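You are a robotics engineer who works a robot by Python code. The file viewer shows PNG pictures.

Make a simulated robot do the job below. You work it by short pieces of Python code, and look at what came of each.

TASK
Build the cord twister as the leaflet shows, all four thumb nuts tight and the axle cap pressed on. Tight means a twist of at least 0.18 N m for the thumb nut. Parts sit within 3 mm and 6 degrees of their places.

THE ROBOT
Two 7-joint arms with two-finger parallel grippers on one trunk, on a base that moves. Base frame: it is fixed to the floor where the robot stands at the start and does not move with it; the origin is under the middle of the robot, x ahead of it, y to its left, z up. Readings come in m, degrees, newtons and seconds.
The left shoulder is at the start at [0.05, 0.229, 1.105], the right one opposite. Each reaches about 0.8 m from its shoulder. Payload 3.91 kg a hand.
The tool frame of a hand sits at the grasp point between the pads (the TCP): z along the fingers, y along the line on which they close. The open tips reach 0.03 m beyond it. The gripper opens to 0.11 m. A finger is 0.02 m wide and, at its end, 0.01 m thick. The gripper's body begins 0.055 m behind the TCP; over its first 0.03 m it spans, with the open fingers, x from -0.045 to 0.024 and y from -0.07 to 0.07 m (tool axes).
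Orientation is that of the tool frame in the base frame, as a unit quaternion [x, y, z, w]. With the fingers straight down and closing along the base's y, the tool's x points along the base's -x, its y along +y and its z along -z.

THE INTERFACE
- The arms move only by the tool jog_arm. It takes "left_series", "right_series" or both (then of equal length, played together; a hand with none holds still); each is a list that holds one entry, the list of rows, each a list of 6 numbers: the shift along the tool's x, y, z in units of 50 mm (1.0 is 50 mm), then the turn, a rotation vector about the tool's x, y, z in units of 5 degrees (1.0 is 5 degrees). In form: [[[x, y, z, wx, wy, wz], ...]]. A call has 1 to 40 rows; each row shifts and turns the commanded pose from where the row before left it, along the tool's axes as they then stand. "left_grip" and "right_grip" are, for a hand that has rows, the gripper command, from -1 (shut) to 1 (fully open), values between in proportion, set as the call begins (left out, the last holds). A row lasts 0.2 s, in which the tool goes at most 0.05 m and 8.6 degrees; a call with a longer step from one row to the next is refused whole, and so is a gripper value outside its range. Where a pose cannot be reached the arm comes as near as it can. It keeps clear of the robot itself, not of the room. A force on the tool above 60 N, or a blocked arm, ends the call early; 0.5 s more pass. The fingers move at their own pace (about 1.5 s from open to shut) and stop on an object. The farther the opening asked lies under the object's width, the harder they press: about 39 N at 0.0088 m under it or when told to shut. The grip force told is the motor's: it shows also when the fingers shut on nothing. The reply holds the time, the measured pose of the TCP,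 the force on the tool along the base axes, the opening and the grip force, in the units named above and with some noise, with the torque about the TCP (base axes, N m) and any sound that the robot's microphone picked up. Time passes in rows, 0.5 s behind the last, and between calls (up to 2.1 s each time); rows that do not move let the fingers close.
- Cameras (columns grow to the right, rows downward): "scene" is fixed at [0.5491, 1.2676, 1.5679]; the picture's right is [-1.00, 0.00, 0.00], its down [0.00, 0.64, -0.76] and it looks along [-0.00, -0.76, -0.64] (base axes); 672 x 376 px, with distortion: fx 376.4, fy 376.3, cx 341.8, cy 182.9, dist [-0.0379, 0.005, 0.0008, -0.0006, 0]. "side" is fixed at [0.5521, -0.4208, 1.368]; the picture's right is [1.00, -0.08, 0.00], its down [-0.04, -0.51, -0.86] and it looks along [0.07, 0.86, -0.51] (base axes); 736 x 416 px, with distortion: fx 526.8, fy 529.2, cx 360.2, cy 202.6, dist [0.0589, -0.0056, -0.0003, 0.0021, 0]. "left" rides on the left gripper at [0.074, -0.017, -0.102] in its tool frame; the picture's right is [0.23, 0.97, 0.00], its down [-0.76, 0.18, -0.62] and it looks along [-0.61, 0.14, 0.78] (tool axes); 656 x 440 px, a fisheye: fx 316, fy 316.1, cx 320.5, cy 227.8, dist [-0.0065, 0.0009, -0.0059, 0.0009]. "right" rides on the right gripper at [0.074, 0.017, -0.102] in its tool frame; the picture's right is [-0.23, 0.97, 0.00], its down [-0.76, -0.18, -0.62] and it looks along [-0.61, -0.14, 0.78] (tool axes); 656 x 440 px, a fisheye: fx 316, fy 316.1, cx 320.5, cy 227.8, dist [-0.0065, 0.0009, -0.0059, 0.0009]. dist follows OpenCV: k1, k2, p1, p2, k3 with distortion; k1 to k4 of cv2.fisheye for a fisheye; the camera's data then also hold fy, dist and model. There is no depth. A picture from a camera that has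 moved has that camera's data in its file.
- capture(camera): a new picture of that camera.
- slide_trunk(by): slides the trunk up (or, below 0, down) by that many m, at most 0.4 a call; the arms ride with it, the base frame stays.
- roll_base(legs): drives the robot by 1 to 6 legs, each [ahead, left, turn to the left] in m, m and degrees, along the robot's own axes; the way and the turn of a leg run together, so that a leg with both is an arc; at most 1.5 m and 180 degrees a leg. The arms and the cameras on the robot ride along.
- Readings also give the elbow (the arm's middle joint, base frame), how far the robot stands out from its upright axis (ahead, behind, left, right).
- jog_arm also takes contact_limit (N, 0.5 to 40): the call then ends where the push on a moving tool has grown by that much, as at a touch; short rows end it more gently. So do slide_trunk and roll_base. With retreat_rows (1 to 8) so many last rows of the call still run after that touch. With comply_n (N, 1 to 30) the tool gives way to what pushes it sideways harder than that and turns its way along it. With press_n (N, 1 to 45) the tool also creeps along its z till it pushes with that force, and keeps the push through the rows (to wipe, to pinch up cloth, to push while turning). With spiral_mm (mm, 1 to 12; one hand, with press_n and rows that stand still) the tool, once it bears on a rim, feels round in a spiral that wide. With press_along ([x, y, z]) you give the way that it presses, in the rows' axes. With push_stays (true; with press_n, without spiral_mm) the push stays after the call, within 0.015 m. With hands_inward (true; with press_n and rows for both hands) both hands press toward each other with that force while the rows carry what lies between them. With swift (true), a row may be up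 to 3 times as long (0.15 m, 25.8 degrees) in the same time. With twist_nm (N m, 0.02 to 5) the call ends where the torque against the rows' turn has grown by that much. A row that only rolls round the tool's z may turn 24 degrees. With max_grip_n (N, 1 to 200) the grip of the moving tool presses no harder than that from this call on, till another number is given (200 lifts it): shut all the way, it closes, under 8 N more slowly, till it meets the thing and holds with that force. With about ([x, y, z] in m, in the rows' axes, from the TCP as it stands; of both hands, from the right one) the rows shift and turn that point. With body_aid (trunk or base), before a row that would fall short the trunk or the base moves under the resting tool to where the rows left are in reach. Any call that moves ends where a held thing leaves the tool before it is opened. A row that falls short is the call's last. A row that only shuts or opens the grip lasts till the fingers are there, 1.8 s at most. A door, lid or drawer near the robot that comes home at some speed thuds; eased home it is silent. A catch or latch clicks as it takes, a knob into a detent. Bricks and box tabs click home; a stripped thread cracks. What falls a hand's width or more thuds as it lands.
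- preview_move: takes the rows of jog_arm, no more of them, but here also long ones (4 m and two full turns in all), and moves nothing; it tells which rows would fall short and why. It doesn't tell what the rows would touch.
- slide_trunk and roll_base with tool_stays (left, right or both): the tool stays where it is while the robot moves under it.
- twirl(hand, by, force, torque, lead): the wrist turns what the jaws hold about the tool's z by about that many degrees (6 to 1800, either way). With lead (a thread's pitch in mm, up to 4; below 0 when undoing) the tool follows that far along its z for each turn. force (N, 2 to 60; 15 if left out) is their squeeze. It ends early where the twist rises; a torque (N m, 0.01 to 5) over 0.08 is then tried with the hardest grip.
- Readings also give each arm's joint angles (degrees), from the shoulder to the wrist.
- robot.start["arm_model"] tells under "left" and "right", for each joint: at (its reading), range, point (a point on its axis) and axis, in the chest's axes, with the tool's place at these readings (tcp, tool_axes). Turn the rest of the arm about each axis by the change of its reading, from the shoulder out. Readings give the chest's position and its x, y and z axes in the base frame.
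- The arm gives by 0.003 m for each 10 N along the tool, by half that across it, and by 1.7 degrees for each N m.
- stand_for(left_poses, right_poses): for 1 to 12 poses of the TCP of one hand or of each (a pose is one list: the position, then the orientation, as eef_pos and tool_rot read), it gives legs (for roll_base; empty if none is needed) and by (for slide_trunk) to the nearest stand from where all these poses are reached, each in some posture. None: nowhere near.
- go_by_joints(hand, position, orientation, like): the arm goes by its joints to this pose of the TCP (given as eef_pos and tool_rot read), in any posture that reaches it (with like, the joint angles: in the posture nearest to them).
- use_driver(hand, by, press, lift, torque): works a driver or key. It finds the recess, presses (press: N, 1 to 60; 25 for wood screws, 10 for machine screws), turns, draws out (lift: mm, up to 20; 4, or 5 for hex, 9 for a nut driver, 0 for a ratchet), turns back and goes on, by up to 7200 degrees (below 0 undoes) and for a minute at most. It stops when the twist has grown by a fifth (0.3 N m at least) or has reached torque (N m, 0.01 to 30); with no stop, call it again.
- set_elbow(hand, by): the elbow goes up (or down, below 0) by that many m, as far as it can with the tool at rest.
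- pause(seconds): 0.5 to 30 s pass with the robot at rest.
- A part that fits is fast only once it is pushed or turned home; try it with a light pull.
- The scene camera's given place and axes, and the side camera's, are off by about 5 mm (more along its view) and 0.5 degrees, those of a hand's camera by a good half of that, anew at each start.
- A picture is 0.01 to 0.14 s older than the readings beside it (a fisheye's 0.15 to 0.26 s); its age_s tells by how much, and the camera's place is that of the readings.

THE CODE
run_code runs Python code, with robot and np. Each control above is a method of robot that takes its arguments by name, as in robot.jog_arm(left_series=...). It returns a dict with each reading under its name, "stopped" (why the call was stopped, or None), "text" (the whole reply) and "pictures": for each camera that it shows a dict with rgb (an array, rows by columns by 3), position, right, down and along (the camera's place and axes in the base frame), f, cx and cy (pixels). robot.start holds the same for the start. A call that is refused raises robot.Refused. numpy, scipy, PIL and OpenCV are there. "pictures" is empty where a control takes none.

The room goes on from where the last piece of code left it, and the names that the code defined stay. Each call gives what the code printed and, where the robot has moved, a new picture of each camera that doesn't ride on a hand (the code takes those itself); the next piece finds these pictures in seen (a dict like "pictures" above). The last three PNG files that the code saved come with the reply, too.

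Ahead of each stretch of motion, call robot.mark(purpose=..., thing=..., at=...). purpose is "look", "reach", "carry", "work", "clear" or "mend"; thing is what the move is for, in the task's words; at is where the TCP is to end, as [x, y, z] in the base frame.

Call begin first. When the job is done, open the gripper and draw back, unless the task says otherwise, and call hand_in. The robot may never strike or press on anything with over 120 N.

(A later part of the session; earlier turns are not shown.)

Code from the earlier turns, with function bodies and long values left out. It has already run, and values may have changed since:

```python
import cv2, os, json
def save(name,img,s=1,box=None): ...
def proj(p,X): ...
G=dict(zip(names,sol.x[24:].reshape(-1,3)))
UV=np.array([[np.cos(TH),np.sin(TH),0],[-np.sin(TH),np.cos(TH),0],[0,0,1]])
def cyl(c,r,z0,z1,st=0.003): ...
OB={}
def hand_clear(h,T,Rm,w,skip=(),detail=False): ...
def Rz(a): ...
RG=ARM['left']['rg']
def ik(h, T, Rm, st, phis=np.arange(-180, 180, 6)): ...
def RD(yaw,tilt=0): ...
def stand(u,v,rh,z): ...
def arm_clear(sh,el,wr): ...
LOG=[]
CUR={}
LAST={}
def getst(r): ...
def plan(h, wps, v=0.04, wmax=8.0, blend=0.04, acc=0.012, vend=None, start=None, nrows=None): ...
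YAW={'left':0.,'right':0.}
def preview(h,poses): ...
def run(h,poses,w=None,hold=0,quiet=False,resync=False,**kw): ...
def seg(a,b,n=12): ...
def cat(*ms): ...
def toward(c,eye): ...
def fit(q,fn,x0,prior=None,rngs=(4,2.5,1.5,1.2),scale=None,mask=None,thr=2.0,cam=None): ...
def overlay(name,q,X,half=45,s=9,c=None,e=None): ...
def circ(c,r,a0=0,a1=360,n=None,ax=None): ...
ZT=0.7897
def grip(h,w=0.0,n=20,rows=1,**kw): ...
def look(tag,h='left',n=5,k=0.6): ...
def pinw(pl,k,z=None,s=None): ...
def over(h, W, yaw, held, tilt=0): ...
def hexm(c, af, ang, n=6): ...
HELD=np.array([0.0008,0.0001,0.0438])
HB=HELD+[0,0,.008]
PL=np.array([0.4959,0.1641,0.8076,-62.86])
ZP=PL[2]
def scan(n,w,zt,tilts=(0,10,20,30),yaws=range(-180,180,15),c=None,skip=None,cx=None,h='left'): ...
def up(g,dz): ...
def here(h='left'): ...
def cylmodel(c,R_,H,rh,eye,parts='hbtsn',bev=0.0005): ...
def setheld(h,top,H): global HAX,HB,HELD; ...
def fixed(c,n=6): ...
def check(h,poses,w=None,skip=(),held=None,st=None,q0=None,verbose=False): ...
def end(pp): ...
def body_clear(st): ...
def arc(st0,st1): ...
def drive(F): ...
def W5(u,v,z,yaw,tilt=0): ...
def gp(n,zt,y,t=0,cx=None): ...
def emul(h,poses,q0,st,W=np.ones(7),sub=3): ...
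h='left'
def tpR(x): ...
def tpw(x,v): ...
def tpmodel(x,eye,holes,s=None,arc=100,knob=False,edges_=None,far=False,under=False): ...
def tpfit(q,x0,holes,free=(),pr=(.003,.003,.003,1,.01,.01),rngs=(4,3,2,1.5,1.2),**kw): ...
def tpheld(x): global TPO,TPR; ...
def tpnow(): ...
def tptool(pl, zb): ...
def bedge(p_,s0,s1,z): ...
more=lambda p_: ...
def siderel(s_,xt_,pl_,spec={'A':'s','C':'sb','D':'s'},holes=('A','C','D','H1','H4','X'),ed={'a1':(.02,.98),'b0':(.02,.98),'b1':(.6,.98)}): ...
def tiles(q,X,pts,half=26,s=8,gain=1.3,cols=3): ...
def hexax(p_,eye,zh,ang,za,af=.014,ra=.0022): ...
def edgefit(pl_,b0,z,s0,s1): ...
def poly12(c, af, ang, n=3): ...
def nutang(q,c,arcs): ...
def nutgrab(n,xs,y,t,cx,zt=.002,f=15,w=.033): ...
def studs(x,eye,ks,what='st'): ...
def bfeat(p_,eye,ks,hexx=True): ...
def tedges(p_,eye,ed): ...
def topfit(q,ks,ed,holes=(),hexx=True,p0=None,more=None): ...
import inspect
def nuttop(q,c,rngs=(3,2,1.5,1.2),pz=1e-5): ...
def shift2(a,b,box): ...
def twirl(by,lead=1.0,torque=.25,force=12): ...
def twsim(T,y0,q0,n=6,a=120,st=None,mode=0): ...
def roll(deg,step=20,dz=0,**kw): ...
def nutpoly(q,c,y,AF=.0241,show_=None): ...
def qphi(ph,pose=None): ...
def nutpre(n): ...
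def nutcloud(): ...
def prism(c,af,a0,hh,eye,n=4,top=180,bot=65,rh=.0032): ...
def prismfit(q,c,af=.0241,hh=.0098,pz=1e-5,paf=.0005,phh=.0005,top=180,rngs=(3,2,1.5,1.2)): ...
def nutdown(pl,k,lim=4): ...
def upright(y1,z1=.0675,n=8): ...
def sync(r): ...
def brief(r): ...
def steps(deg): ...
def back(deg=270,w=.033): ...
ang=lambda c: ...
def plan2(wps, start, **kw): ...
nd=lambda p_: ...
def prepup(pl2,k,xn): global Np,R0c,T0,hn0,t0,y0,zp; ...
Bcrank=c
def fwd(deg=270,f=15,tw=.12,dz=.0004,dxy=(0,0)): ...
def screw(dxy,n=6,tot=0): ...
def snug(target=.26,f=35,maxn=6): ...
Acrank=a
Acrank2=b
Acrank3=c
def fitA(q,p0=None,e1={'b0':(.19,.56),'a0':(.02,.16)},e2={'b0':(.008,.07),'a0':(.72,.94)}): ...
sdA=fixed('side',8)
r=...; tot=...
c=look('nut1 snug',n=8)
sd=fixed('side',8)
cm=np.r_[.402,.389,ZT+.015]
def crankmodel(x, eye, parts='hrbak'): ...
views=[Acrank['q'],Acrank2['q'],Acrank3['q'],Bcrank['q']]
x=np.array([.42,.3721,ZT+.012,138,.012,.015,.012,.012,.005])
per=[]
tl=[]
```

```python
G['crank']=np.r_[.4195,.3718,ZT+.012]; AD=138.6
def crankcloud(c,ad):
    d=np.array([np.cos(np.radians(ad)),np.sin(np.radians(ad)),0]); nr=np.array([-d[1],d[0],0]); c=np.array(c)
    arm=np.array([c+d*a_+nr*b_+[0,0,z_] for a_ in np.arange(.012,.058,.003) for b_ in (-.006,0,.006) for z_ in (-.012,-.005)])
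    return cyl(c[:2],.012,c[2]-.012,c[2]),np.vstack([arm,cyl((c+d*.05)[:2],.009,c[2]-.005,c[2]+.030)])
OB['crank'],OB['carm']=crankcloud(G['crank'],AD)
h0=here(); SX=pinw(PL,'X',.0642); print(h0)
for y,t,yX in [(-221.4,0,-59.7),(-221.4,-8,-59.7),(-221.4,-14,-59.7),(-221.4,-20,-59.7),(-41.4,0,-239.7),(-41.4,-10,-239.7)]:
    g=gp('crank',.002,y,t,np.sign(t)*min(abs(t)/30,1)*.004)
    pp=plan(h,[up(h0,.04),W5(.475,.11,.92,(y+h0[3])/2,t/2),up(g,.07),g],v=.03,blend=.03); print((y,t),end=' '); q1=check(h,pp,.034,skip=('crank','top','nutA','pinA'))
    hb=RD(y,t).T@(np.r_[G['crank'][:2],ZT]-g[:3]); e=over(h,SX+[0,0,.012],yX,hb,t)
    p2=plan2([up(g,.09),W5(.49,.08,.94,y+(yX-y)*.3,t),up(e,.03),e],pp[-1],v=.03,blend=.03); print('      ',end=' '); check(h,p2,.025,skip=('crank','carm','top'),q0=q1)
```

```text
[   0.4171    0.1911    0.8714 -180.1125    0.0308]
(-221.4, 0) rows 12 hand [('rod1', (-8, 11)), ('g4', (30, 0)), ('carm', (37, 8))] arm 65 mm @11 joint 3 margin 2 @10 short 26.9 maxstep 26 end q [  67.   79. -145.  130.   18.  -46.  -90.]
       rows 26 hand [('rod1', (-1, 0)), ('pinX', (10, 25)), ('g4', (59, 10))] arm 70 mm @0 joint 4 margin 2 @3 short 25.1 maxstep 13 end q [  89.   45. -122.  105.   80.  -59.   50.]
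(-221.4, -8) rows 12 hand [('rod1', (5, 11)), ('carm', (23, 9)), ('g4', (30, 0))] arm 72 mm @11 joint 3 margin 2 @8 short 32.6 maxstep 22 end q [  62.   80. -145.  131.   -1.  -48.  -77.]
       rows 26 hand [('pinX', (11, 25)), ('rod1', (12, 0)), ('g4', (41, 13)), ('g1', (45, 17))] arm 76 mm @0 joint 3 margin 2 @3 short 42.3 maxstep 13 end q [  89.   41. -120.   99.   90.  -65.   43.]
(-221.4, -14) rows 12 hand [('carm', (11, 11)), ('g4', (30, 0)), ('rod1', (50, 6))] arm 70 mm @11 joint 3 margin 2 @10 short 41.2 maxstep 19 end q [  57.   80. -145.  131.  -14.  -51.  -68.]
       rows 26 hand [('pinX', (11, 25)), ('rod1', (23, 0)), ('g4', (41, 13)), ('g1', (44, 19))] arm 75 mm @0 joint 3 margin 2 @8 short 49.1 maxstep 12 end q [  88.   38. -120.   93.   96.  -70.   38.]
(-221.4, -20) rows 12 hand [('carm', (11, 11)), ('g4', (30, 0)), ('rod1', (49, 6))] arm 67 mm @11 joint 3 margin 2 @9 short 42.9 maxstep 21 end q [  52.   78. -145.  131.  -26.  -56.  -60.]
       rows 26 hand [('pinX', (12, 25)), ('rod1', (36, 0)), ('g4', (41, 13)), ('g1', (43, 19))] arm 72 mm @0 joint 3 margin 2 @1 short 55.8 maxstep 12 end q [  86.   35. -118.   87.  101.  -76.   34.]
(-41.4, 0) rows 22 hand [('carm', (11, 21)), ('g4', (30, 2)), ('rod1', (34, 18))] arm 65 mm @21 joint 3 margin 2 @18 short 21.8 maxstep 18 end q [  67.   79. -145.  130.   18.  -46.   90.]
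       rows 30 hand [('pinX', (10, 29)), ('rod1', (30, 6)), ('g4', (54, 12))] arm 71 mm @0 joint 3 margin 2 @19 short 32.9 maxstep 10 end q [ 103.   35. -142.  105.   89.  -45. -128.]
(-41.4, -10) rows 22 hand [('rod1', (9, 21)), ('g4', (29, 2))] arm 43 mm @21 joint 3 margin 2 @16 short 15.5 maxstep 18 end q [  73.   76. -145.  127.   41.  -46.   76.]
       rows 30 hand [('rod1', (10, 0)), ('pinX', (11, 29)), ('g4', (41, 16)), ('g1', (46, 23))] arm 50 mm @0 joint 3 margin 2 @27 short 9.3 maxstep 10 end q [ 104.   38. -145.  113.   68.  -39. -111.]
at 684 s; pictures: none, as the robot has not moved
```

```python
st0=getst(LAST); print(UV@np.r_[st0[:2],0],st0, np.degrees(np.arctan2(UV[0][1],UV[0][0])))
def post(g,st,phis=np.arange(0,131,10.)):
    k=ik(h,g[:3],RD(g[3],g[4]),st,phis)
    if k is None: return 'none'
    ac=arm_clear(k['sh'],k['el'],k['wr']); mg=k['mg'][:2].max(0)
    return ' '.join('%3d/%-4d'%(m_,a_*1000) for m_,a_ in zip(mg,ac))+' q4 %d'%k['q'][0,0,3]
print(' '*14,' '.join('%-8d'%p for p in np.arange(0,131,10.)))
for du,dv in ((0,0),(-.08,0),(-.14,0),(0,.08),(-.06,.06),(-.1,.1)):
    o=UV.T@np.array([du,dv,0]); st=(st0[0]+o[0],st0[1]+o[1],st0[2],st0[3]); print('shift',du,dv)
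    for y,t in [(-221.4,-14),(-41.4,0)]:
        g=gp('crank',.002,y,t,np.sign(t)*min(abs(t)/30,1)*.004); print('%6.0f %4d   '%(y,t),post(g,st)); print('       up    ',post(up(g,.08),st))
```

```text
[0.1724 0.1811 0.    ] (np.float64(0.0944), np.float64(0.2315), np.float64(-45.46185669567693), np.float64(1.2767)) 21.4
               0        10       20       30       40       50       60       70       80       90       100      110      120      130     
shift 0 0
  -221  -14    -13/74    12/70    12/73    10/77     2/85     0/92     0/101    0/101    0/101    2/101    4/101    5/101    9/101   12/101  q4 131
       up     none
   -41    0    -31/65   -26/65   -17/65     0/65    13/65    13/65    13/65    11/65    10/65    10/65    11/65    13/65    13/65    13/65   q4 130
       up     none
shift -0.08 0
  -221  -14    -21/101  -18/101   13/101  -26/101  -14/101   -9/101   -5/101   -1/101    1/101    5/101    9/101   13/101   17/101   16/101  q4 123
       up       7/150    7/150  -112/150  -82/150  -56/150  -38/150  -26/150  -17/150  -10/150   -3/150    2/150    7/150    7/150    7/150  q4 136
   -41    0    -22/65   -24/65   -27/65   -28/65   -14/65     0/65     3/65     6/65     9/65    12/65    15/65    18/65    22/65    23/65   q4 120
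       up      -1/132    1/132    8/132    1/132  -95/132  -59/132  -33/132  -17/132   -6/132    1/132    7/132   10/132   10/132   10/132  q4 133
shift -0.14 0
  -221  -14    -11/101   -6/101   15/101  -62/101  -26/101  -14/101   -6/101   -1/101    3/101    8/101   12/101   17/101   22/101   20/101  q4 115
       up      15/150   12/150   -7/150  -91/150  -66/150  -45/150  -30/150  -18/150   -9/150   -1/150    5/150   12/150   16/150   16/150  q4 127
   -41    0    -16/65   -18/65   -18/65   -12/65   -74/65    -9/65     0/65     6/65    11/65    15/65    19/65    23/65    27/65    25/65   q4 111
       up       3/132    6/132   11/132   -2/132  -95/132  -63/132  -36/132  -18/132   -6/132    3/132   11/132   17/132   18/132   12/132  q4 123
shift 0 0.08
  -221  -14    -31/101  -26/101  -19/92   -11/74     1/62    14/55    14/49    14/44    14/32    14/31    14/45    14/69    14/97     8/101  q4 129
       up     none
   -41    0    -31/65   -29/65   -24/65   -17/65    -8/65     5/65    18/54    18/45    18/34    18/17    18/14    18/28    18/50    18/65   q4 125
       up     -24/132  -27/132  -30/132  -31/132  -26/132  -19/119   -4/105    4/93     4/79     4/50     4/28     4/25     4/42     4/64   q4 139
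shift -0.06 0.06
  -221  -14    -29/101  -31/101  -25/101  -14/101   18/97    18/96    18/97    15/92    14/97    14/101   15/101   10/101   10/101    8/101  q4 125
       up     -11/150  -11/150   -8/150   -1/148    2/144  -68/141  -27/138  -11/134   -2/124    3/124    5/137    5/150    5/150    5/150  q4 138
   -41    0    -27/65   -31/65   -28/65   -21/65    -8/65    19/65    22/65    22/65    22/65    22/65    22/65    22/65    22/65    22/65   q4 121
       up     -14/132  -16/132  -17/132  -18/132  -17/132   -9/132  -80/130   -4/124    8/107   10/92    10/91    10/102   10/117   10/132  q4 133
shift -0.1 0.1
  -221  -14    -26/101  -31/101  -29/101  -21/101   -7/101   25/101   25/101   25/101   25/99    25/101   18/101   16/101   14/101   12/101  q4 118
       up     -12/150  -14/150  -15/150  -14/150  -10/150    4/150  -55/148   -7/143    6/127   12/118   12/123   12/133   12/148   12/150  q4 131
   -41    0    -26/65   -31/65   -28/65   -21/65   -10/65     8/65    31/65    31/65    31/65    31/65    31/65    31/65    29/65    25/65   q4 112
       up     -15/132  -18/132  -21/132  -24/132  -27/132  -30/132  -30/132   19/132   19/118   19/100   19/95    19/101   18/111   12/125  q4 124
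at 684 s; pictures: none, as the robot has not moved
```

```python
G['cap']=np.r_[G['cap'][:2],ZT+.0145]
scan('cap',.028,ZT+.002,tilts=(-20,-10,0,10,20),yaws=range(-180,180,15),cx=0)
import io,contextlib
def evalpath(pp,q0,st):
    o=emul(h,pp,q0,st); Q=np.array([k[0] for k in o]); mg=np.minimum(Q-RG[:,0],RG[:,1]-Q); ac=min(arm_clear(k[1][1],k[1][3],k[1][5])[0] for k in o)
    return Q[-1],int(mg.min()),int(np.argmin(mg.min(0)))+1,int(ac*1000)
h1=up(h0,.05); q_l=emul(h,plan(h,[h1]),LAST['left_joint angles'],st0)[-1][0]; print(q_l)
def moved(p5,s_a,s_b):
    Q=Rz(np.radians(s_b[2]-s_a[2])); T=Q@(p5[:3]-np.r_[s_a[:2],0])+np.r_[s_b[:2],0]; y=p5[3]+s_b[2]-s_a[2]; return (T,RD(y,p5[4]),y)
res=[]
for u_,v_,rh in [(.072,.281,-67),(.12,.30,-67),(.172,.33,-67),(.07,.22,-67),(.172,.181,-45),(.172,.181,-30),(.13,.181,-40),(.13,.24,-50),(.09,.20,-50),(.09,.14,-35)]:
    st=stand(u_,v_,rh,st0[3]); s1=moved(h1,st0,st); out=[]
    for y,t,yX in [(-41.4,0,-239.7),(-221.4,-12,-59.7)]:
        g=gp('crank',.002,y,t,np.sign(t)*min(abs(t)/30,1)*.004); hb=RD(y,t).T@(np.r_[G['crank'][:2],ZT]-g[:3]); e=over(h,SX+[0,0,.012],yX,hb,t)
        pp=plan2([up(g,.08),g],s1,v=.03,blend=.03); r1=evalpath(pp,q_l,st)
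        p2=plan2([up(g,.08),W5(.48,.08,.93,y+(yX-y)*.3,t),up(e,.03),e],pp[-1],v=.03,blend=.03); r2=evalpath(p2,r1[0],st); out+=[r1[1:],r2[1:]]
    print((u_,v_,rh),'body',round(body_clear(st),3),out)
```

```text
cap       -180 -165 -150 -135 -120 -105  -90  -75  -60  -45  -30  -15    0   15   30   45   60   75   90  105  120  135  150  165
  tilt -20    2   -4  -14  -19  -33  -38  -31  -16  -13   -2    3    7    9   12    1   -3    1    2   10   20   23   18   14    8
  tilt -10    2   -4   -6  -14  -20  -21  -19  -13   -7   -2    3    5    8    8    1  -12  -18   -7    8   20   22   16    7    5
  tilt  0    2    2    7    8   11   11   10    9    7    1    3    5    2    2   -6   -6  -10   -3    9   11    7    1    3    5
  tilt 10    8    8   14   19   23   19   18   20   22   16    7    5    2   -4   -6  -17  -20  -21  -19  -13   -7   -2    3    5
  tilt 20    9   12   15   19   19   16   16   20   23   18   14    8    2   -4  -14  -19  -33  -38  -31  -16  -13   -2    3    7
[  65.5374   59.2068 -105.6943  136.1875   53.7989  -75.2304  -51.0318]
(0.072, 0.281, -67) body 0.164 [(7, 4, 65), (11, 7, 71), (6, 4, 96), (12, 4, 100)]
(0.12, 0.3, -67) body 0.116 [(7, 4, 65), (15, 4, 71), (6, 4, 81), (8, 4, 84)]
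(0.172, 0.33, -67) body 0.064 [(7, 4, 34), (13, 4, 37), (6, 4, 47), (7, 4, 50)]
(0.07, 0.22, -67) body 0.166 [(6, 4, 65), (13, 4, 71), (4, 4, 96), (7, 4, 100)]
(0.172, 0.181, -45) body 0.081 [(7, 4, 49), (8, 4, 51), (3, 4, 69), (3, 4, 49)]
(0.172, 0.181, -30) body 0.099 [(8, 4, 50), (11, 7, 51), (7, 4, 72), (8, 2, 63)]
(0.13, 0.181, -40) body 0.127 [(7, 4, 65), (13, 7, 71), (7, 4, 95), (10, 4, 84)]
(0.13, 0.24, -50) body 0.117 [(7, 4, 59), (14, 7, 61), (7, 4, 81), (10, 4, 80)]
(0.09, 0.2, -50) body 0.156 [(7, 4, 65), (11, 7, 71), (7, 4, 96), (11, 4, 100)]
(0.09, 0.14, -35) body 0.165 [(8, 4, 65), (5, 7, 71), (7, 4, 96), (16, 4, 100)]
at 684 s; pictures: none, as the robot has not moved
```

```python
def evalpath(pp,q0,st,sk=0,w=.03,skip=()):
    o=emul(h,pp,q0,st); Q=np.array([k[0] for k in o]); mg=np.minimum(Q-RG[:,0],RG[:,1]-Q)[sk:]; ac=min(arm_clear(k[1][1],k[1][3],k[1][5])[0] for k in o)
    return Q[-1],int(mg.min()),int(np.argmin(mg.min(0)))+1,int(ac*1000)
for u_,v_,rh in [(.07,.20,-67),(.05,.22,-67),(.072,.281,-67),(.09,.20,-50),(.07,.18,-50),(.06,.16,-40)]:
    st=stand(u_,v_,rh,st0[3]); s1=moved(h1,st0,st)
    for y,t,yX in [(-41.4,0,-239.7),(-221.4,-12,-59.7)]:
        g=gp('crank',.002,y,t,np.sign(t)*min(abs(t)/30,1)*.004); hb=RD(y,t).T@(np.r_[G['crank'][:2],ZT]-g[:3]); e=over(h,SX+[0,0,-.012],yX,hb,t)
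        pp=plan2([W5(.47,.12,.90,s1[2]+(y-s1[2])*.7,t),up(g,.05),g],s1,v=.03,blend=.03); r1=evalpath(pp,q_l,st,4)
        p2=plan2([up(g,.05),W5(.49,.08,.92,y+(yX-y)*.3,t),up(e,.05),e],pp[-1],v=.03,blend=.03); r2=evalpath(p2,r1[0],st)
        gc=gp('cap',.002,-115,10,.001); ec=over(h,SX+[0,0,.0],-115,np.array([-.004,0,.032]),10)
        p3=plan2([up(e,.06),W5(.86,-.04,.93,(yX-115)/2,5),W5(.88,.17,.90,-115,10),up(gc,.04),gc],p2[-1],v=.03,blend=.03); r3=evalpath(p3,r2[0],st)
        p4=plan2([up(gc,.04),W5(.88,.17,.90,-115,10),W5(.86,-.02,.93,-115,10),up(ec,.04),ec],p3[-1],v=.03,blend=.03); r4=evalpath(p4,r3[0],st)
        print((u_,v_,rh),y,[r_[1:] for r_ in (r1,r2,r3,r4)],r1[0].round(),r2[0].round(),r3[0].round())
```

```text
(0.07, 0.2, -67) -41.4 [(7, 4, 65), (15, 4, 70), (2, 7, 18), (6, 3, 20)] [  48.   90. -112.  117.   48.  -38.   54.] [  70.   52.  -97.   88.   78.  -67. -155.] [  36.   71.  -77.   38.  124.  -58. -118.]
(0.07, 0.2, -67) -221.4 [(5, 4, 96), (9, 4, 100), (15, 4, 18), (6, 3, 21)] [  58.   93. -128.  120.   15.  -30. -101.] [ 69.  44. -94.  76.  84. -80.  19.] [  36.   71.  -78.   38.  125.  -58. -118.]
(0.05, 0.22, -67) -41.4 [(8, 4, 65), (11, 7, 70), (2, 7, 31), (7, 4, 31)] [  50.   88. -109.  113.   55.  -39.   47.] [  71.   49.  -97.   80.   80.  -67. -160.] [  34.   47.   36.   18.   18.  -79. -130.]
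(0.05, 0.22, -67) -221.4 [(8, 4, 96), (13, 4, 100), (11, 4, 17), (7, 4, 17)] [  59.   91. -125.  117.   25.  -30. -109.] [ 70.  40. -94.  67.  85. -81.  13.] [  34.   57.  -36.   18.   88.  -71. -123.]
(0.072, 0.281, -67) -41.4 [(10, 4, 65), (9, 7, 70), (2, 7, 11), (6, 4, 14)] [  47.   80. -100.  113.   55.  -47.   52.] [  71.   37.  -95.   67.   82.  -69. -162.] [  56.   61. -106.   31.  136.  -57. -115.]
(0.072, 0.281, -67) -221.4 [(13, 4, 96), (16, 4, 100), (10, 4, -6), (8, 4, -6)] [  61.   82. -121.  118.   30.  -38. -106.] [ 69.  27. -89.  49.  83. -84.   9.] [  35.   58.  -47.   31.   93.  -68. -110.]
(0.09, 0.2, -50) -41.4 [(11, 4, 65), (10, 7, 70), (2, 7, 9), (9, 6, 9)] [ 46.  71. -95. 113.  53. -55.  42.] [  73.   24.  -99.   71.   80.  -70. -161.] [  40.   33.    8.   30.   28.  -83. -121.]
(0.09, 0.2, -50) -221.4 [(10, 4, 96), (15, 4, 100), (12, 4, -4), (8, 4, -5)] [  65.   74. -123.  118.   33.  -40. -118.] [ 67.  15. -86.  54.  75. -88.  10.] [  43.   43.  -32.   30.   65.  -75. -114.]
(0.07, 0.18, -50) -41.4 [(11, 4, 65), (8, 7, 70), (3, 7, 25), (6, 4, 25)] [ 48.  75. -98. 112.  56. -52.  37.] [  73.   28.  -99.   73.   80.  -69. -163.] [  52.   36.    3.   10.   29.  -75. -128.]
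(0.07, 0.18, -50) -221.4 [(10, 4, 96), (16, 4, 100), (5, 4, 19), (6, 4, 19)] [  65.   78. -123.  116.   36.  -37. -125.] [ 67.  19. -87.  58.  76. -87.   9.] [  54.   40.  -58.   10.   87.  -71. -125.]
(0.06, 0.16, -40) -41.4 [(14, 4, 65), (2, 7, 70), (2, 7, 27), (11, 4, 27)] [ 50.  65. -94. 105.  60. -58.  27.] [  88.   12. -120.   63.  101.  -55. -170.] [  55.   29.  -14.   14.   38.  -77. -125.]
(0.06, 0.16, -40) -221.4 [(14, 4, 96), (22, 4, 100), (15, 4, 17), (6, 4, 18)] [  69.   69. -122.  111.   46.  -38. -137.] [ 68.   5. -86.  44.  73. -87.  -1.] [  58.   37.  -70.   22.   91.  -71. -118.]
at 684 s; pictures: none, as the robot has not moved
```

```python
phs=np.arange(0,101,10.)
print(' '*22,' '.join('%-8d'%p for p in phs))
for u_,v_,rh in [(.172,.181,-67),(.172,.30,-67),(.12,.26,-67),(.10,.20,-67),(.07,.20,-67),(.13,.20,-50),(.172,.181,-40)]:
    st=stand(u_,v_,rh,st0[3]); print((u_,v_,rh),'shoulder',(UV@ik(h,gc[:3],RD(-115,10),st,np.array([0.]))['sh']).round(3))
    for nm,g_ in (('cap -115,10',gp('cap',.002,-115,10,.001)),('cap -70,12',gp('cap',.002,-70,12,.001)),('crank -41 up',up(gp('crank',.002,-41.4,0,0),.04)),('crank -221 up',up(gp('crank',.002,-221.4,-12,-.001),.04))):
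        print('   %-16s'%nm,post(g_,st,phs))
```

```text
0        10       20       30       40       50       60       70       80       90       100     
(0.172, 0.181, -67) shoulder [0.402 0.224 1.277]
   cap -115,10      -21/46   -26/46   -32/46   -21/46    20/46    41/36    29/21    29/6     31/-8    33/-23   37/-36  q4 77
   cap -70,12       -16/48   -19/48   -21/46   -20/38   -26/27     4/15    11/3     16/-9    21/-21   25/-33   29/-38  q4 84
   crank -41 up     -24/97   -27/97   -29/97   -31/97   -23/94    -2/91     0/91     1/89     3/86     5/96     6/97   q4 137
   crank -221 up    -27/103  -27/98   -105/98   -17/100  -13/103  -11/110   -8/116   -6/122   -3/122   -1/122    1/122  q4 139
(0.172, 0.3, -67) shoulder [0.402 0.343 1.277]
   cap -115,10      -28/46   -29/46   -20/46    -8/46     7/45    29/37    56/26    63/16    57/5     51/-8    45/-24  q4 71
   cap -70,12       -25/48   -32/47   -24/42   -13/36     2/29    28/21    64/12    64/3     63/-4    57/-17   53/-34  q4 79
   crank -41 up     -28/97   -32/97   -27/97   -22/97   -15/97    -5/97     8/82    14/67    14/53    14/30    14/5    q4 129
   crank -221 up    -29/122  -32/122  -27/122  -22/118  -15/101   -4/87     9/75     9/63     9/52     9/28     9/12   q4 134
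(0.12, 0.26, -67) shoulder [0.35  0.303 1.277]
   cap -115,10      -32/46   -22/46   -11/46     2/39    19/30    42/19    55/9     55/-2    54/-13   49/-24   44/-33  q4 57
   cap -70,12       -28/44   -29/38   -18/32    -5/23    15/14    45/5     56/-4    65/-14   61/-24   57/-33   52/-38  q4 67
   crank -41 up     -22/97   -26/97   -30/97   -30/97   -24/97   -12/97    16/97    16/94    16/78    16/65    16/66   q4 127
   crank -221 up    -23/122  -26/122  -29/122  -32/122  -27/115   -4/110   11/104   11/98    11/86    11/85    11/98   q4 132
(0.1, 0.2, -67) shoulder [0.33  0.243 1.277]
   cap -115,10      -29/46   -18/46    -5/46    11/41    34/31    51/21    51/10    51/0     51/-8    47/-15   43/-18  q4 53
   cap -70,12       -29/45   -27/39   -15/32     2/23    36/13    56/4     52/-5    50/-15   47/-24   47/-29   48/-30  q4 63
   crank -41 up     -15/97   -15/97   -15/97   -11/97    10/97   -45/97   -11/97    -1/97     5/97     9/97    13/97   q4 128
   crank -221 up    -11/122   -7/122    3/122  -110/122  -48/122  -24/122  -13/122   -7/122   -1/122    2/122    7/122  q4 131
(0.07, 0.2, -67) shoulder [0.3   0.243 1.277]
   cap -115,10      -18/46    -6/46     7/43    22/36    36/29    36/22    36/15    36/10    36/5     36/2     36/1    q4 38
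   cap -70,12       -27/39   -16/34    -2/27    15/19    41/11    49/3     49/-4    49/-11   49/-16   49/-18   49/-18  q4 51
   crank -41 up     -11/97   -12/97   -10/97    -4/97     0/97   -51/97   -15/97    -2/97     4/97    10/97    15/97   q4 123
   crank -221 up     -6/122   -2/122    9/122  -110/122  -58/122  -30/122  -16/122   -7/122   -1/122    4/122    9/122  q4 127
(0.13, 0.2, -50) shoulder [0.338 0.309 1.277]
   cap -115,10      -31/46   -21/46   -11/42     0/34    12/25    25/15    40/5     50/-4    50/-14   48/-23   44/-30  q4 52
   cap -70,12       -31/40   -25/35   -15/28    -4/19     8/11    23/2     41/-7    60/-17   61/-26   58/-35   52/-39  q4 63
   crank -41 up     -27/97   -32/97   -28/97   -22/97   -15/97    -5/97     9/97    18/97    18/84    18/72    18/74   q4 125
   crank -221 up    -27/122  -31/122  -30/122  -24/122  -17/121   -6/115   13/111   13/104   13/92    13/91    13/103  q4 130
(0.172, 0.181, -40) shoulder [0.358 0.324 1.277]
   cap -115,10      -32/46   -23/46   -14/46    -4/39     6/30    19/20    32/10    46/0     54/-11   49/-22   44/-33  q4 58
   cap -70,12       -31/43   -26/38   -17/32    -7/24     4/15    17/6     31/-2    47/-12   64/-21   58/-31   53/-42  q4 68
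   crank -41 up     -32/97   -28/97   -23/97   -18/97   -11/97    -3/97     6/97    17/87    17/70    17/51    17/45   q4 126
   crank -221 up    -31/122  -30/122  -25/122  -20/122  -13/112   -5/105    6/97    12/89    12/71    12/62    12/68   q4 131
at 684 s; pictures: none, as the robot has not moved
```

```python
phs=np.arange(20,91,10.)
for u_,v_,rh in [(.12,.27,-67),(.15,.31,-67)]:
    st=stand(u_,v_,rh,st0[3]); print((u_,v_,rh),' '*14,' '.join('%-8d'%p for p in phs))
    for y,t in [(-115,10),(-115,15),(-115,20),(-130,15),(-130,20),(-145,15),(-145,20),(-100,20),(-255,-15),(-115,0),(-270,0)]:
        g_=gp('cap',.002,y,t,.001); print('   %5d %3d hand %3d  '%(y,t,1000*hand_clear(h,g_[:3],RD(y,t),.027,('cap',))),post(g_,st,phs))
    for nm,g_ in (('crank -41 up',up(gp('crank',.002,-41.4,0,0),.04)),('crank -221 up',up(gp('crank',.002,-221.4,-12,-.001),.04))):
        print('   %-19s'%nm,post(g_,st,phs))
```

```text
(0.12, 0.27, -67)                20       30       40       50       60       70       80       90      
    -115  10 hand  22   -11/46     2/38    19/29    40/19    54/8     54/-2    54/-13   49/-24  q4 56
    -115  15 hand  20    -6/39     7/31    24/23    45/14    49/5     49/-3    49/-12   47/-22  q4 51
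    -115  20 hand  18     0/30    13/24    30/17    43/10    43/3     43/-4    43/-13   43/-23  q4 45
    -130  15 hand  20    -3/43     9/36    25/28    43/20    44/10    44/0     44/-10   44/-20  q4 46
    -130  20 hand  20     3/34    16/27    31/20    35/13    35/5     35/-3    35/-11   35/-19  q4 37
    -145  15 hand  15    -2/49    11/41    26/33    40/24    40/14    40/4     40/-4    40/-13  q4 42
    -145  20 hand  15     6/37    18/31    27/25    27/19    27/13    27/7     27/1     27/-4   q4 29
    -100  20 hand  16    -5/27     9/21    29/14    51/7     51/0     51/-8    51/-17   51/-25  q4 53
    -255 -15 hand  21   -16/24    -2/17    18/9     49/1     63/-6    63/-14   63/-22   59/-33  q4 65
    -115   0 hand  10   -16/10    -4/10    11/10    32/10    57/10    60/2     54/-9    49/-20  q4 64
    -270   0 hand   9   -16/12    -4/12    11/12    32/12    57/12    60/1     54/-10   49/-21  q4 64
   crank -41 up        -31/97   -29/97   -22/97   -10/97    17/97    17/92    17/75    17/60   q4 126
   crank -221 up       -30/122  -31/122  -24/115   -6/109   12/102   12/95    12/80    12/76   q4 131
(0.15, 0.31, -67)                20       30       40       50       60       70       80       90      
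    -115  10 hand  22   -15/46    -3/44    11/36    31/27    54/17    61/7     56/-3    50/-14  q4 63
    -115  15 hand  20   -12/47     0/41    15/33    35/26    57/17    57/9     55/0     50/-13  q4 59
    -115  20 hand  18    -8/42     4/37    20/31    40/25    52/18    52/10    52/0     49/-11  q4 54
    -130  15 hand  20   -10/51     2/44    17/37    35/29    53/21    53/11    50/0     46/-11  q4 55
    -130  20 hand  20    -5/46     7/40    22/33    39/25    46/17    46/9     46/0     43/-9   q4 48
    -145  15 hand  15    -8/55     3/49    18/40    34/31    49/21    49/11    46/0     42/-10  q4 51
    -145  20 hand  15    -3/47     9/41    23/34    38/26    40/18    40/10    40/0     38/-10  q4 42
    -100  20 hand  16   -12/37     0/33    18/28    40/23    59/16    59/8     59/-2    55/-16  q4 61
    -255 -15 hand  21   -20/31    -8/25     8/19    34/12    66/6     70/0     66/-10   60/-22  q4 72
    -115   0 hand  10   -18/10    -7/10     6/10    24/10    46/10    60/5     54/-8    49/-21  q4 69
    -270   0 hand   9   -18/12    -7/12     6/12    24/12    47/12    60/4     54/-8    49/-21  q4 69
   crank -41 up        -28/97   -22/97   -15/97    -5/97     9/89    17/76    17/62    17/34   q4 126
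   crank -221 up       -29/122  -23/122  -16/109   -5/97    12/85    12/73    12/57    12/34   q4 131
at 684 s; pictures: none, as the robot has not moved
```

```python
for u_,v_,rh in [(.165,.30,-67),(.165,.33,-67),(.165,.30,-75)]:
    st=stand(u_,v_,rh,st0[3]); s1=moved(h1,st0,st); print((u_,v_,rh),'body',round(body_clear(st),3),'hand after drive',(UV@s1[0]).round(3), 'ride',[int(1000*hand_clear(h,*moved(h1,st0,m_)[:2],.033)) for m_ in arc(st0,st)[1]])
    for y,t,yX in [(-41.4,0,-239.7),(-221.4,-12,-59.7)]:
        g=gp('crank',.002,y,t,np.sign(t)*min(abs(t)/30,1)*.004); hb=RD(y,t).T@(np.r_[G['crank'][:2],ZT]-g[:3]); e=over(h,SX+[0,0,-.012],yX,hb,t)
        pp=plan2([up(g,.05),g],s1,v=.03,blend=.03); print(y,end=' '); q1=check(h,pp,.034,skip=('crank',),q0=q_l,st=st)
        p2=plan2([up(g,.05),W5(.49,.09,.92,y+(yX-y)*.3,t),up(e,.05),e],pp[-1],v=.03,blend=.03); print('   ',end=' '); q2=check(h,p2,.025,skip=('crank','carm','blue','pinX'),q0=q1,st=st)
        gc=gp('cap',.002,-120,10,.001); ec=over(h,SX+[0,0,.0],-120,np.array([-.004,0,.032]),10)
        p3=plan2([up(e,.06),W5(.86,-.04,.93,(yX-120)/2,5),W5(.87,.17,.89,-120,10),up(gc,.04),gc],p2[-1],v=.03,blend=.03); print('   ',end=' '); q3=check(h,p3,.027,skip=('crank','carm','blue','pinX','cap'),q0=q2,st=st)
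```

```text
(0.165, 0.3, -67) body 0.071 hand after drive [0.45  0.144 0.921] ride [37, 38, 38, 39, 43, 51, 61, 74, 86]
-41.4 rows 21 hand [('carm', (11, 20)), ('rod1', (28, 17)), ('nutA', (87, 0))] arm 44 mm @20 joint 4 margin 8 @0 short 0.0 maxstep 7 end q [ 41.  70. -96. 122.  42. -58.  71.]
    rows 30 hand [('rod1', (21, 4)), ('top', (23, 29)), ('g4', (27, 15)), ('knob', (28, 28))] arm 47 mm @0 joint 4 margin 14 @3 short 0.0 maxstep 10 end q [  73.   29.  -98.   72.   80.  -70. -148.]
    rows 26 hand [('block', (24, 24)), ('tray', (26, 22)), ('knob', (28, 0)), ('frame', (92, 17))] arm 24 mm @25 joint 4 margin 9 @15 short 22.1 maxstep 18 end q [ 49.  74. -91.  68. 108. -48. -90.]
-221.4 rows 9 hand [('carm', (11, 8)), ('rod1', (82, 2)), ('nutA', (88, 0))] arm 54 mm @8 joint 4 margin 7 @3 short 0.0 maxstep 8 end q [  57.   70. -122.  127.   18.  -53.  -86.]
    rows 25 hand [('rod1', (20, 0)), ('top', (23, 24)), ('g4', (27, 12)), ('knob', (30, 23))] arm 58 mm @0 joint 4 margin 9 @3 short 0.0 maxstep 8 end q [ 65.  20. -80.  56.  74. -88.  21.]
    rows 26 hand [('block', (24, 24)), ('tray', (26, 22)), ('knob', (30, 0)), ('g2', (49, 1))] arm 16 mm @25 joint 4 margin 17 @13 short 0.1 maxstep 15 end q [ 35.  73. -71.  68. 101. -52. -89.]
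(0.165, 0.33, -67) body 0.071 hand after drive [0.45  0.174 0.921] ride [37, 38, 38, 41, 51, 64, 80, 92, 94]
-41.4 rows 21 hand [('carm', (11, 20)), ('rod1', (30, 17))] arm 38 mm @20 joint 4 margin 8 @0 short 0.0 maxstep 7 end q [ 42.  66. -93. 119.  46. -61.  69.]
    rows 30 hand [('rod1', (21, 4)), ('top', (23, 29)), ('g4', (27, 15)), ('knob', (28, 28))] arm 40 mm @0 joint 4 margin 18 @3 short 0.1 maxstep 10 end q [  72.   23.  -97.   62.   81.  -70. -153.]
    rows 26 hand [('block', (24, 24)), ('tray', (26, 22)), ('knob', (28, 0)), ('frame', (92, 17))] arm 44 mm @25 joint 3 margin 2 @23 short 80.3 maxstep 30 end q [  83.   63. -142.   65.  137.  -38. -100.]
-221.4 rows 9 hand [('carm', (11, 8)), ('rod1', (83, 2))] arm 51 mm @8 joint 4 margin 8 @0 short 0.0 maxstep 8 end q [  59.   66. -120.  124.   24.  -54.  -88.]
    rows 25 hand [('rod1', (20, 0)), ('top', (23, 24)), ('g4', (27, 12)), ('knob', (30, 23))] arm 54 mm @0 joint 4 margin 12 @2 short 0.0 maxstep 9 end q [ 67.  12. -80.  41.  74. -88.  15.]
    rows 26 hand [('block', (24, 24)), ('tray', (26, 22)), ('knob', (30, 0)), ('g2', (49, 1))] arm 11 mm @25 joint 4 margin 11 @15 short 16.0 maxstep 18 end q [ 36.  69. -68.  65.  97. -56. -87.]
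(0.165, 0.3, -75) body 0.068 hand after drive [0.426 0.106 0.921] ride [37, 38, 38, 38, 40, 43, 49, 56, 64]
-41.4 rows 22 hand [('carm', (11, 21)), ('rod1', (27, 15)), ('nutA', (61, 2))] arm 56 mm @21 joint 4 margin 7 @7 short 0.0 maxstep 7 end q [  39.   78. -101.  125.   37.  -52.   80.]
    rows 30 hand [('rod1', (21, 4)), ('top', (23, 29)), ('g4', (27, 15)), ('knob', (28, 28))] arm 59 mm @0 joint 4 margin 10 @3 short 0.1 maxstep 9 end q [  72.   42.  -98.   82.   79.  -68. -143.]
    rows 26 hand [('block', (24, 24)), ('tray', (26, 22)), ('knob', (28, 0)), ('frame', (92, 17))] arm 41 mm @25 joint 7 margin 18 @13 short 0.1 maxstep 15 end q [ 45.  84. -97.  72. 120. -40. -96.]
-221.4 rows 9 hand [('carm', (11, 8)), ('nutA', (64, 0))] arm 62 mm @8 joint 4 margin 4 @3 short 0.0 maxstep 8 end q [  53.   77. -124.  129.   10.  -52.  -77.]
    rows 25 hand [('rod1', (20, 0)), ('top', (23, 24)), ('g4', (27, 12)), ('knob', (30, 23))] arm 65 mm @0 joint 4 margin 5 @3 short 0.0 maxstep 8 end q [ 65.  35. -84.  68.  79. -85.  28.]
    rows 26 hand [('block', (24, 24)), ('tray', (26, 22)), ('knob', (30, 0)), ('g2', (49, 1))] arm 38 mm @25 joint 6 margin 25 @2 short 0.0 maxstep 11 end q [ 32.  83. -81.  72. 117. -41. -95.]
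at 684 s; pictures: none, as the robot has not moved
```

```python
h0=here(); h1=up(h0,.035); P0_=(*CUR[h],YAW[h])
F1=stand(.155,.305,-67,st0[3]); leg,mids=arc(st0,F1); print(leg,[round(body_clear(m_),3) for m_ in mids],[int(1000*hand_clear(h,*moved(h1,st0,m_)[:2],.034)) for m_ in mids])
ac=[]
for m_ in mids:
    T_,R_,_=moved(h1,st0,m_); o=emul(h,[(T_,R_,0)],emul(h,plan(h,[h1]),LAST['left_joint angles'],st0)[-1][0],m_); ac.append(int(1000*arm_clear(o[0][1][1],o[0][1][3],o[0][1][5])[0]))
print('arm while riding',ac)
```

```text
[-0.1207992920226277, 0.03257862058061318, -0.13814330432307287] [np.float64(0.064), np.float64(0.066), np.float64(0.068), np.float64(0.07), np.float64(0.072), np.float64(0.075), np.float64(0.077), np.float64(0.079), np.float64(0.081)] [24, 23, 23, 24, 32, 44, 57, 72, 79]
arm while riding [112, 102, 93, 86, 79, 74, 71, 69, 68]
at 684 s; pictures: none, as the robot has not moved
```

```python
robot.mark(purpose='clear',thing='thumb nut',at=[float(v) for v in h1[:3]])
r=run(h,[P0_]*2+plan(h,[h1],v=.02,acc=.01),w=.034)
y,t=-221.4,-13; cx=-.0015; g=gp('crank',.002,y,t,cx)
robot.mark(purpose='reach',thing='crank',at=[float(v) for v in g[:3]])
r=drive(F1)
pp=plan(h,[up(g,.06),up(g,.028)],v=.025,blend=.03); q1=check(h,pp,.034,skip=('crank',)); check(h,plan2([g],pp[-1],v=.012),.034,skip=('crank',),q0=q1); preview(h,pp+plan2([g],pp[-1],v=.012))
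```

```text
t685.6 l [0.4158 0.1899 0.9072] ytr [179.3   0.2  -0.2] err [-1.3 -1.2  0.8] F [0.0, -0.2, 0.0] M [-0.02, 0.01, -0.02] w 0.034 0.1 q [64.0, 58.3, -106.2, 134.2, 52.4, -74.0, -52.0] phi 86.0 stop: None
   >> left joints allow a turn about the tool's z of: [140.0, -280.0]
   >> stops so far: 1
t687.2 l [0.3538 0.2999 0.9065] ytr [179.1   0.3   0.1] err [0. 0. 0.] F [-0.7, -0.3, 0.5] M [0.0, 0.02, 0.0] w 0.034 0.2 q [63.8, 58.5, -106.3, 134.4, 51.9, -73.5, -51.9] phi 86.0 stop: None
t687.2 r [-0.0137 -0.0864  0.9747] ytr [-45.5   0.2   0.1] err [0. 0. 0.] F [0.3, -0.4, -0.3] M [0.0, -0.02, -0.04] w 0.1102 0.0 q [67.9, 88.0, -94.6, 135.1, -110.2, 72.0, -129.7] phi 79.0 stop: None
   >> stops so far: 1
stand [  0.0324   0.3414 -45.5186   1.2766] wanted [  0.033    0.3405 -45.6      1.2767] [0.155 0.306 0.   ] clear 0.081
rows 9 hand [('carm', (26, 8)), ('rod1', (77, 1))] arm 69 mm @0 joint 4 margin 7 @4 short 0.0 maxstep 7 end q [  60.   74. -121.  131.   22.  -54.  -91.]
rows 4 hand [('carm', (11, 3))] arm 59 mm @3 joint 4 margin 14 @0 short 0.0 maxstep 2 end q [  57.   71. -121.  126.   18.  -52.  -87.]
preview: every row is in reach
at 687 s; pictures: scene, side
```

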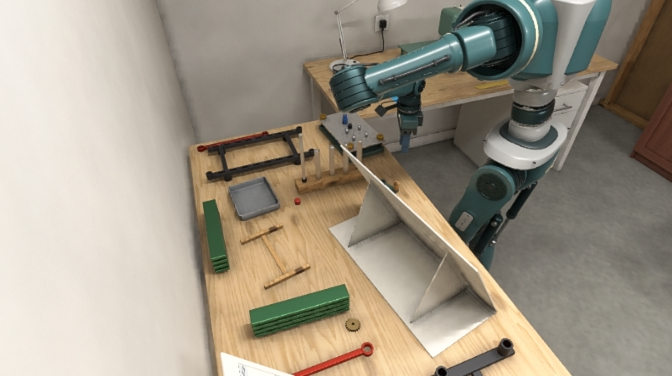

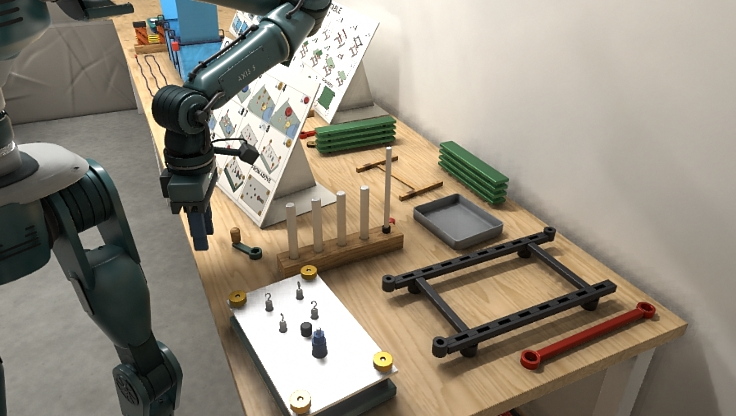

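```python
r=run(h,pp,hold=2)
a=look('pre crank',n=10); q=a['q']
def crankfit(q,c,ad,parts='hr',rngs=(4,3,2,1.5,1.2),pz=1e-5):
    fn=lambda v:crankmodel(np.r_[v[:6],.012,.012,.005],q['position'],parts)
    v=fit(q,fn,[*c[:3],ad,.0119,.0146],prior=[.003,.003,pz,4,.0003,.0003],rngs=rngs,thr=1.2); crankfit.X=fn(v)[0]; print('crank',v[:4],(v[4:]*1000).round(2),round(fit.rms,2)); return v
v=crankfit(q,G['crank'],AD); overlay('a.png',q,crankfit.X,half=(80,70),s=6); save('b.png',cv2.resize(q['rgb'],None,fx=1.6,fy=1.6,interpolation=cv2.INTER_CUBIC))
print(hand_clear(h,g[:3],RD(y,t),.034,('crank',),True))
```

```text
t689.6 l [0.416  0.3753 0.8526] ytr [138.5 -12.9   0.1] err [0.5 0.  1.4] F [0.7, -0.2, 0.3] M [0.0, -0.04, 0.0] w 0.034 0.0 q [59.3, 74.9, -119.3, 130.6, 22.1, -54.4, -91.9] phi 63.0 stop: None
   >> left joints allow a turn about the tool's z of: [90.0, -270.0]
   >> stops so far: 1
crank [  0.4187   0.373    0.8017 139.4779] [11.81 14.84] 0.21
[(0.0113, 'carm'), (0.0142, 'rod1'), (0.0299, 'rod2'), (0.0507, 'block')]
at 690 s; pictures: scene, side, a.png, b.png
```

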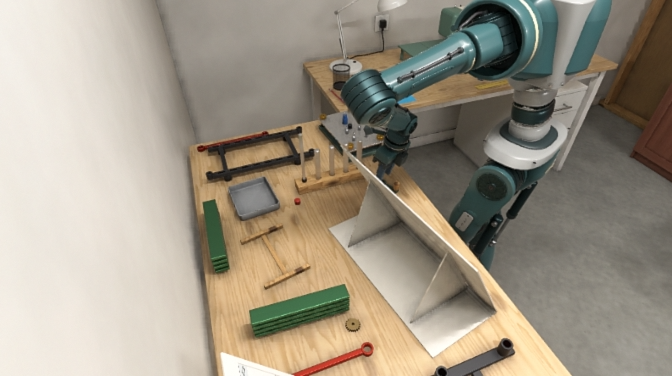

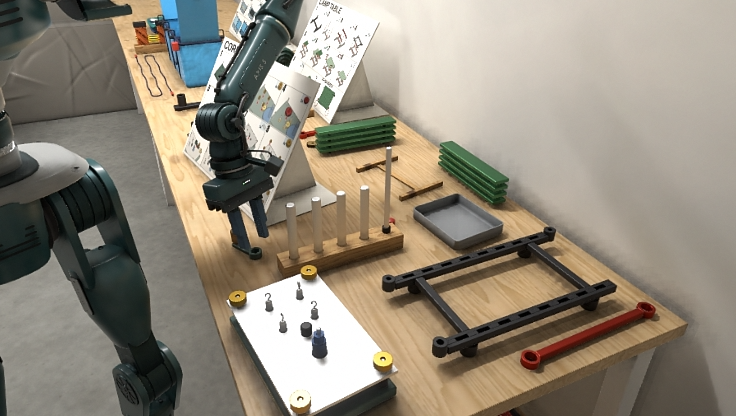

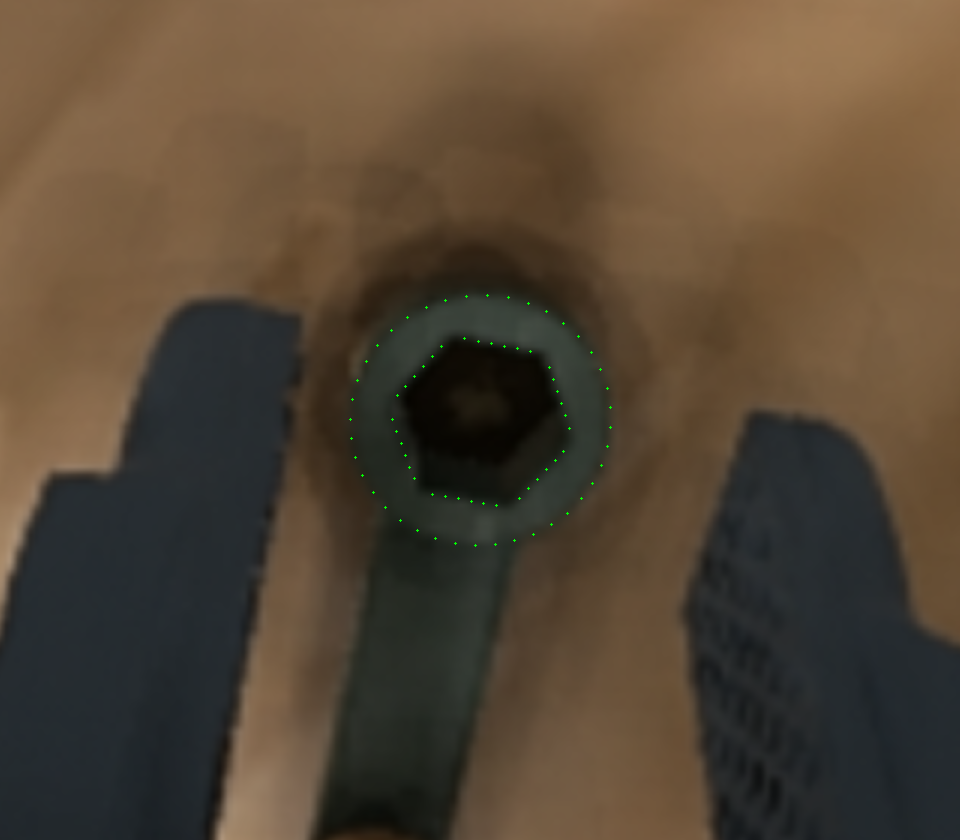

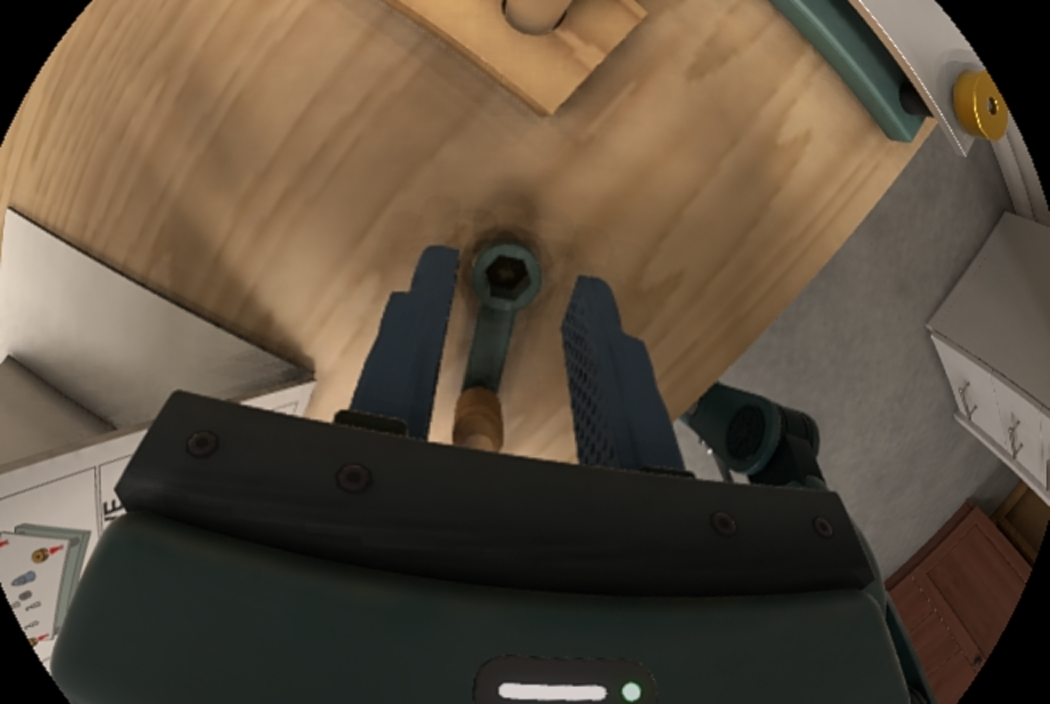

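```python
G['crank']=np.r_[v[:2],ZT+.012]; y,t=-221.0,-16; g=gp('crank',.002,y,t,-.0017); print(hand_clear(h,g[:3],RD(y,t),.034,('crank',),True))
r=run(h,plan(h,[g],v=.012,acc=.005),w=.034,contact_limit=4)
if not r['stopped']: grip(h,0,25,4)
b=look('grip crank',n=10); q=b['q']
v=crankfit(q,G['crank'],v[3]); setheld(h,v,.012); ADT=v[3]-YAW[h]; print(HELD*1000,HB*1000,ADT)
t_=overlay(None,q,crankfit.X,half=(70,70),s=6); save('a.png',np.clip(t_*1.5,0,255).astype(np.uint8))
CC=(np.vstack(crankcloud(v[:3],v[3]))-CUR[h][0])@CUR[h][1]; del OB['crank'],OB['carm']
h0=here(); t4=h0[4]; yX=-59.7-ADT+360*np.round((ADT)/360); print(yX,h0)
e=over(h,SX+[0,0,.020],yX,HB,t4)
pp=plan(h,[up(h0,.045),W5(.49,.09,.915,y+(yX-y)*.3,t4),up(e,.01),e],v=.03,blend=.04,vend=.006); check(h,pp,.024,held=CC); preview(h,pp)
```

```text
[(0.0108, 'carm'), (0.0211, 'rod1'), (0.0387, 'rod2'), (0.0518, 'block')]
t691.4 l [0.4143 0.3776 0.8234] ytr [139.  -16.3  -0.1] err [0.7 0.3 0.1] F [0.8, -0.1, 0.6] M [0.01, -0.01, -0.03] w 0.034 0.0 q [53.4, 71.4, -119.5, 126.4, 11.5, -53.3, -83.8] phi 59.00000000000001 stop: None
   >> left joints allow a turn about the tool's z of: [100.0, -270.0]
   >> stops so far: 1
t692.8 l [0.4144 0.3776 0.8235] ytr [139.  -16.3  -0.1] err [0.8 0.3 0.2] F [-0.2, -0.4, 0.8] M [-0.01, 0.01, 0.01] w 0.0228 22.3 q [53.4, 71.4, -119.4, 126.4, 11.5, -53.3, -83.8] phi 59.00000000000001 stop: None
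   >> left joints allow a turn about the tool's z of: [100.0, -270.0]
   >> stops so far: 1
crank [  0.4188   0.3727   0.8017 139.8176] [11.74 15.04] 0.34
[ 0.6885  0.0535 22.8718] [-2.648   0.0713 34.3986] 360.8157396682954
-60.515739668295396 [   0.4135    0.3773    0.8235 -220.9982  -16.1435]
rows 25 hand [('pinX', (17, 24)), ('g4', (23, 14)), ('g1', (27, 17)), ('g2', (28, 16))] arm 61 mm @7 joint 4 margin 9 @3 short 0.0 maxstep 7 end q [ 66.  17. -74.  49.  72. -97.  16.]
  held [48 46 40 41 46 48 54 52 47 36 33 30 19 19 20 22 23 25 21 17 18 18 17 16 14]
preview: every row is in reach
at 693 s; pictures: scene, side, a.png
```

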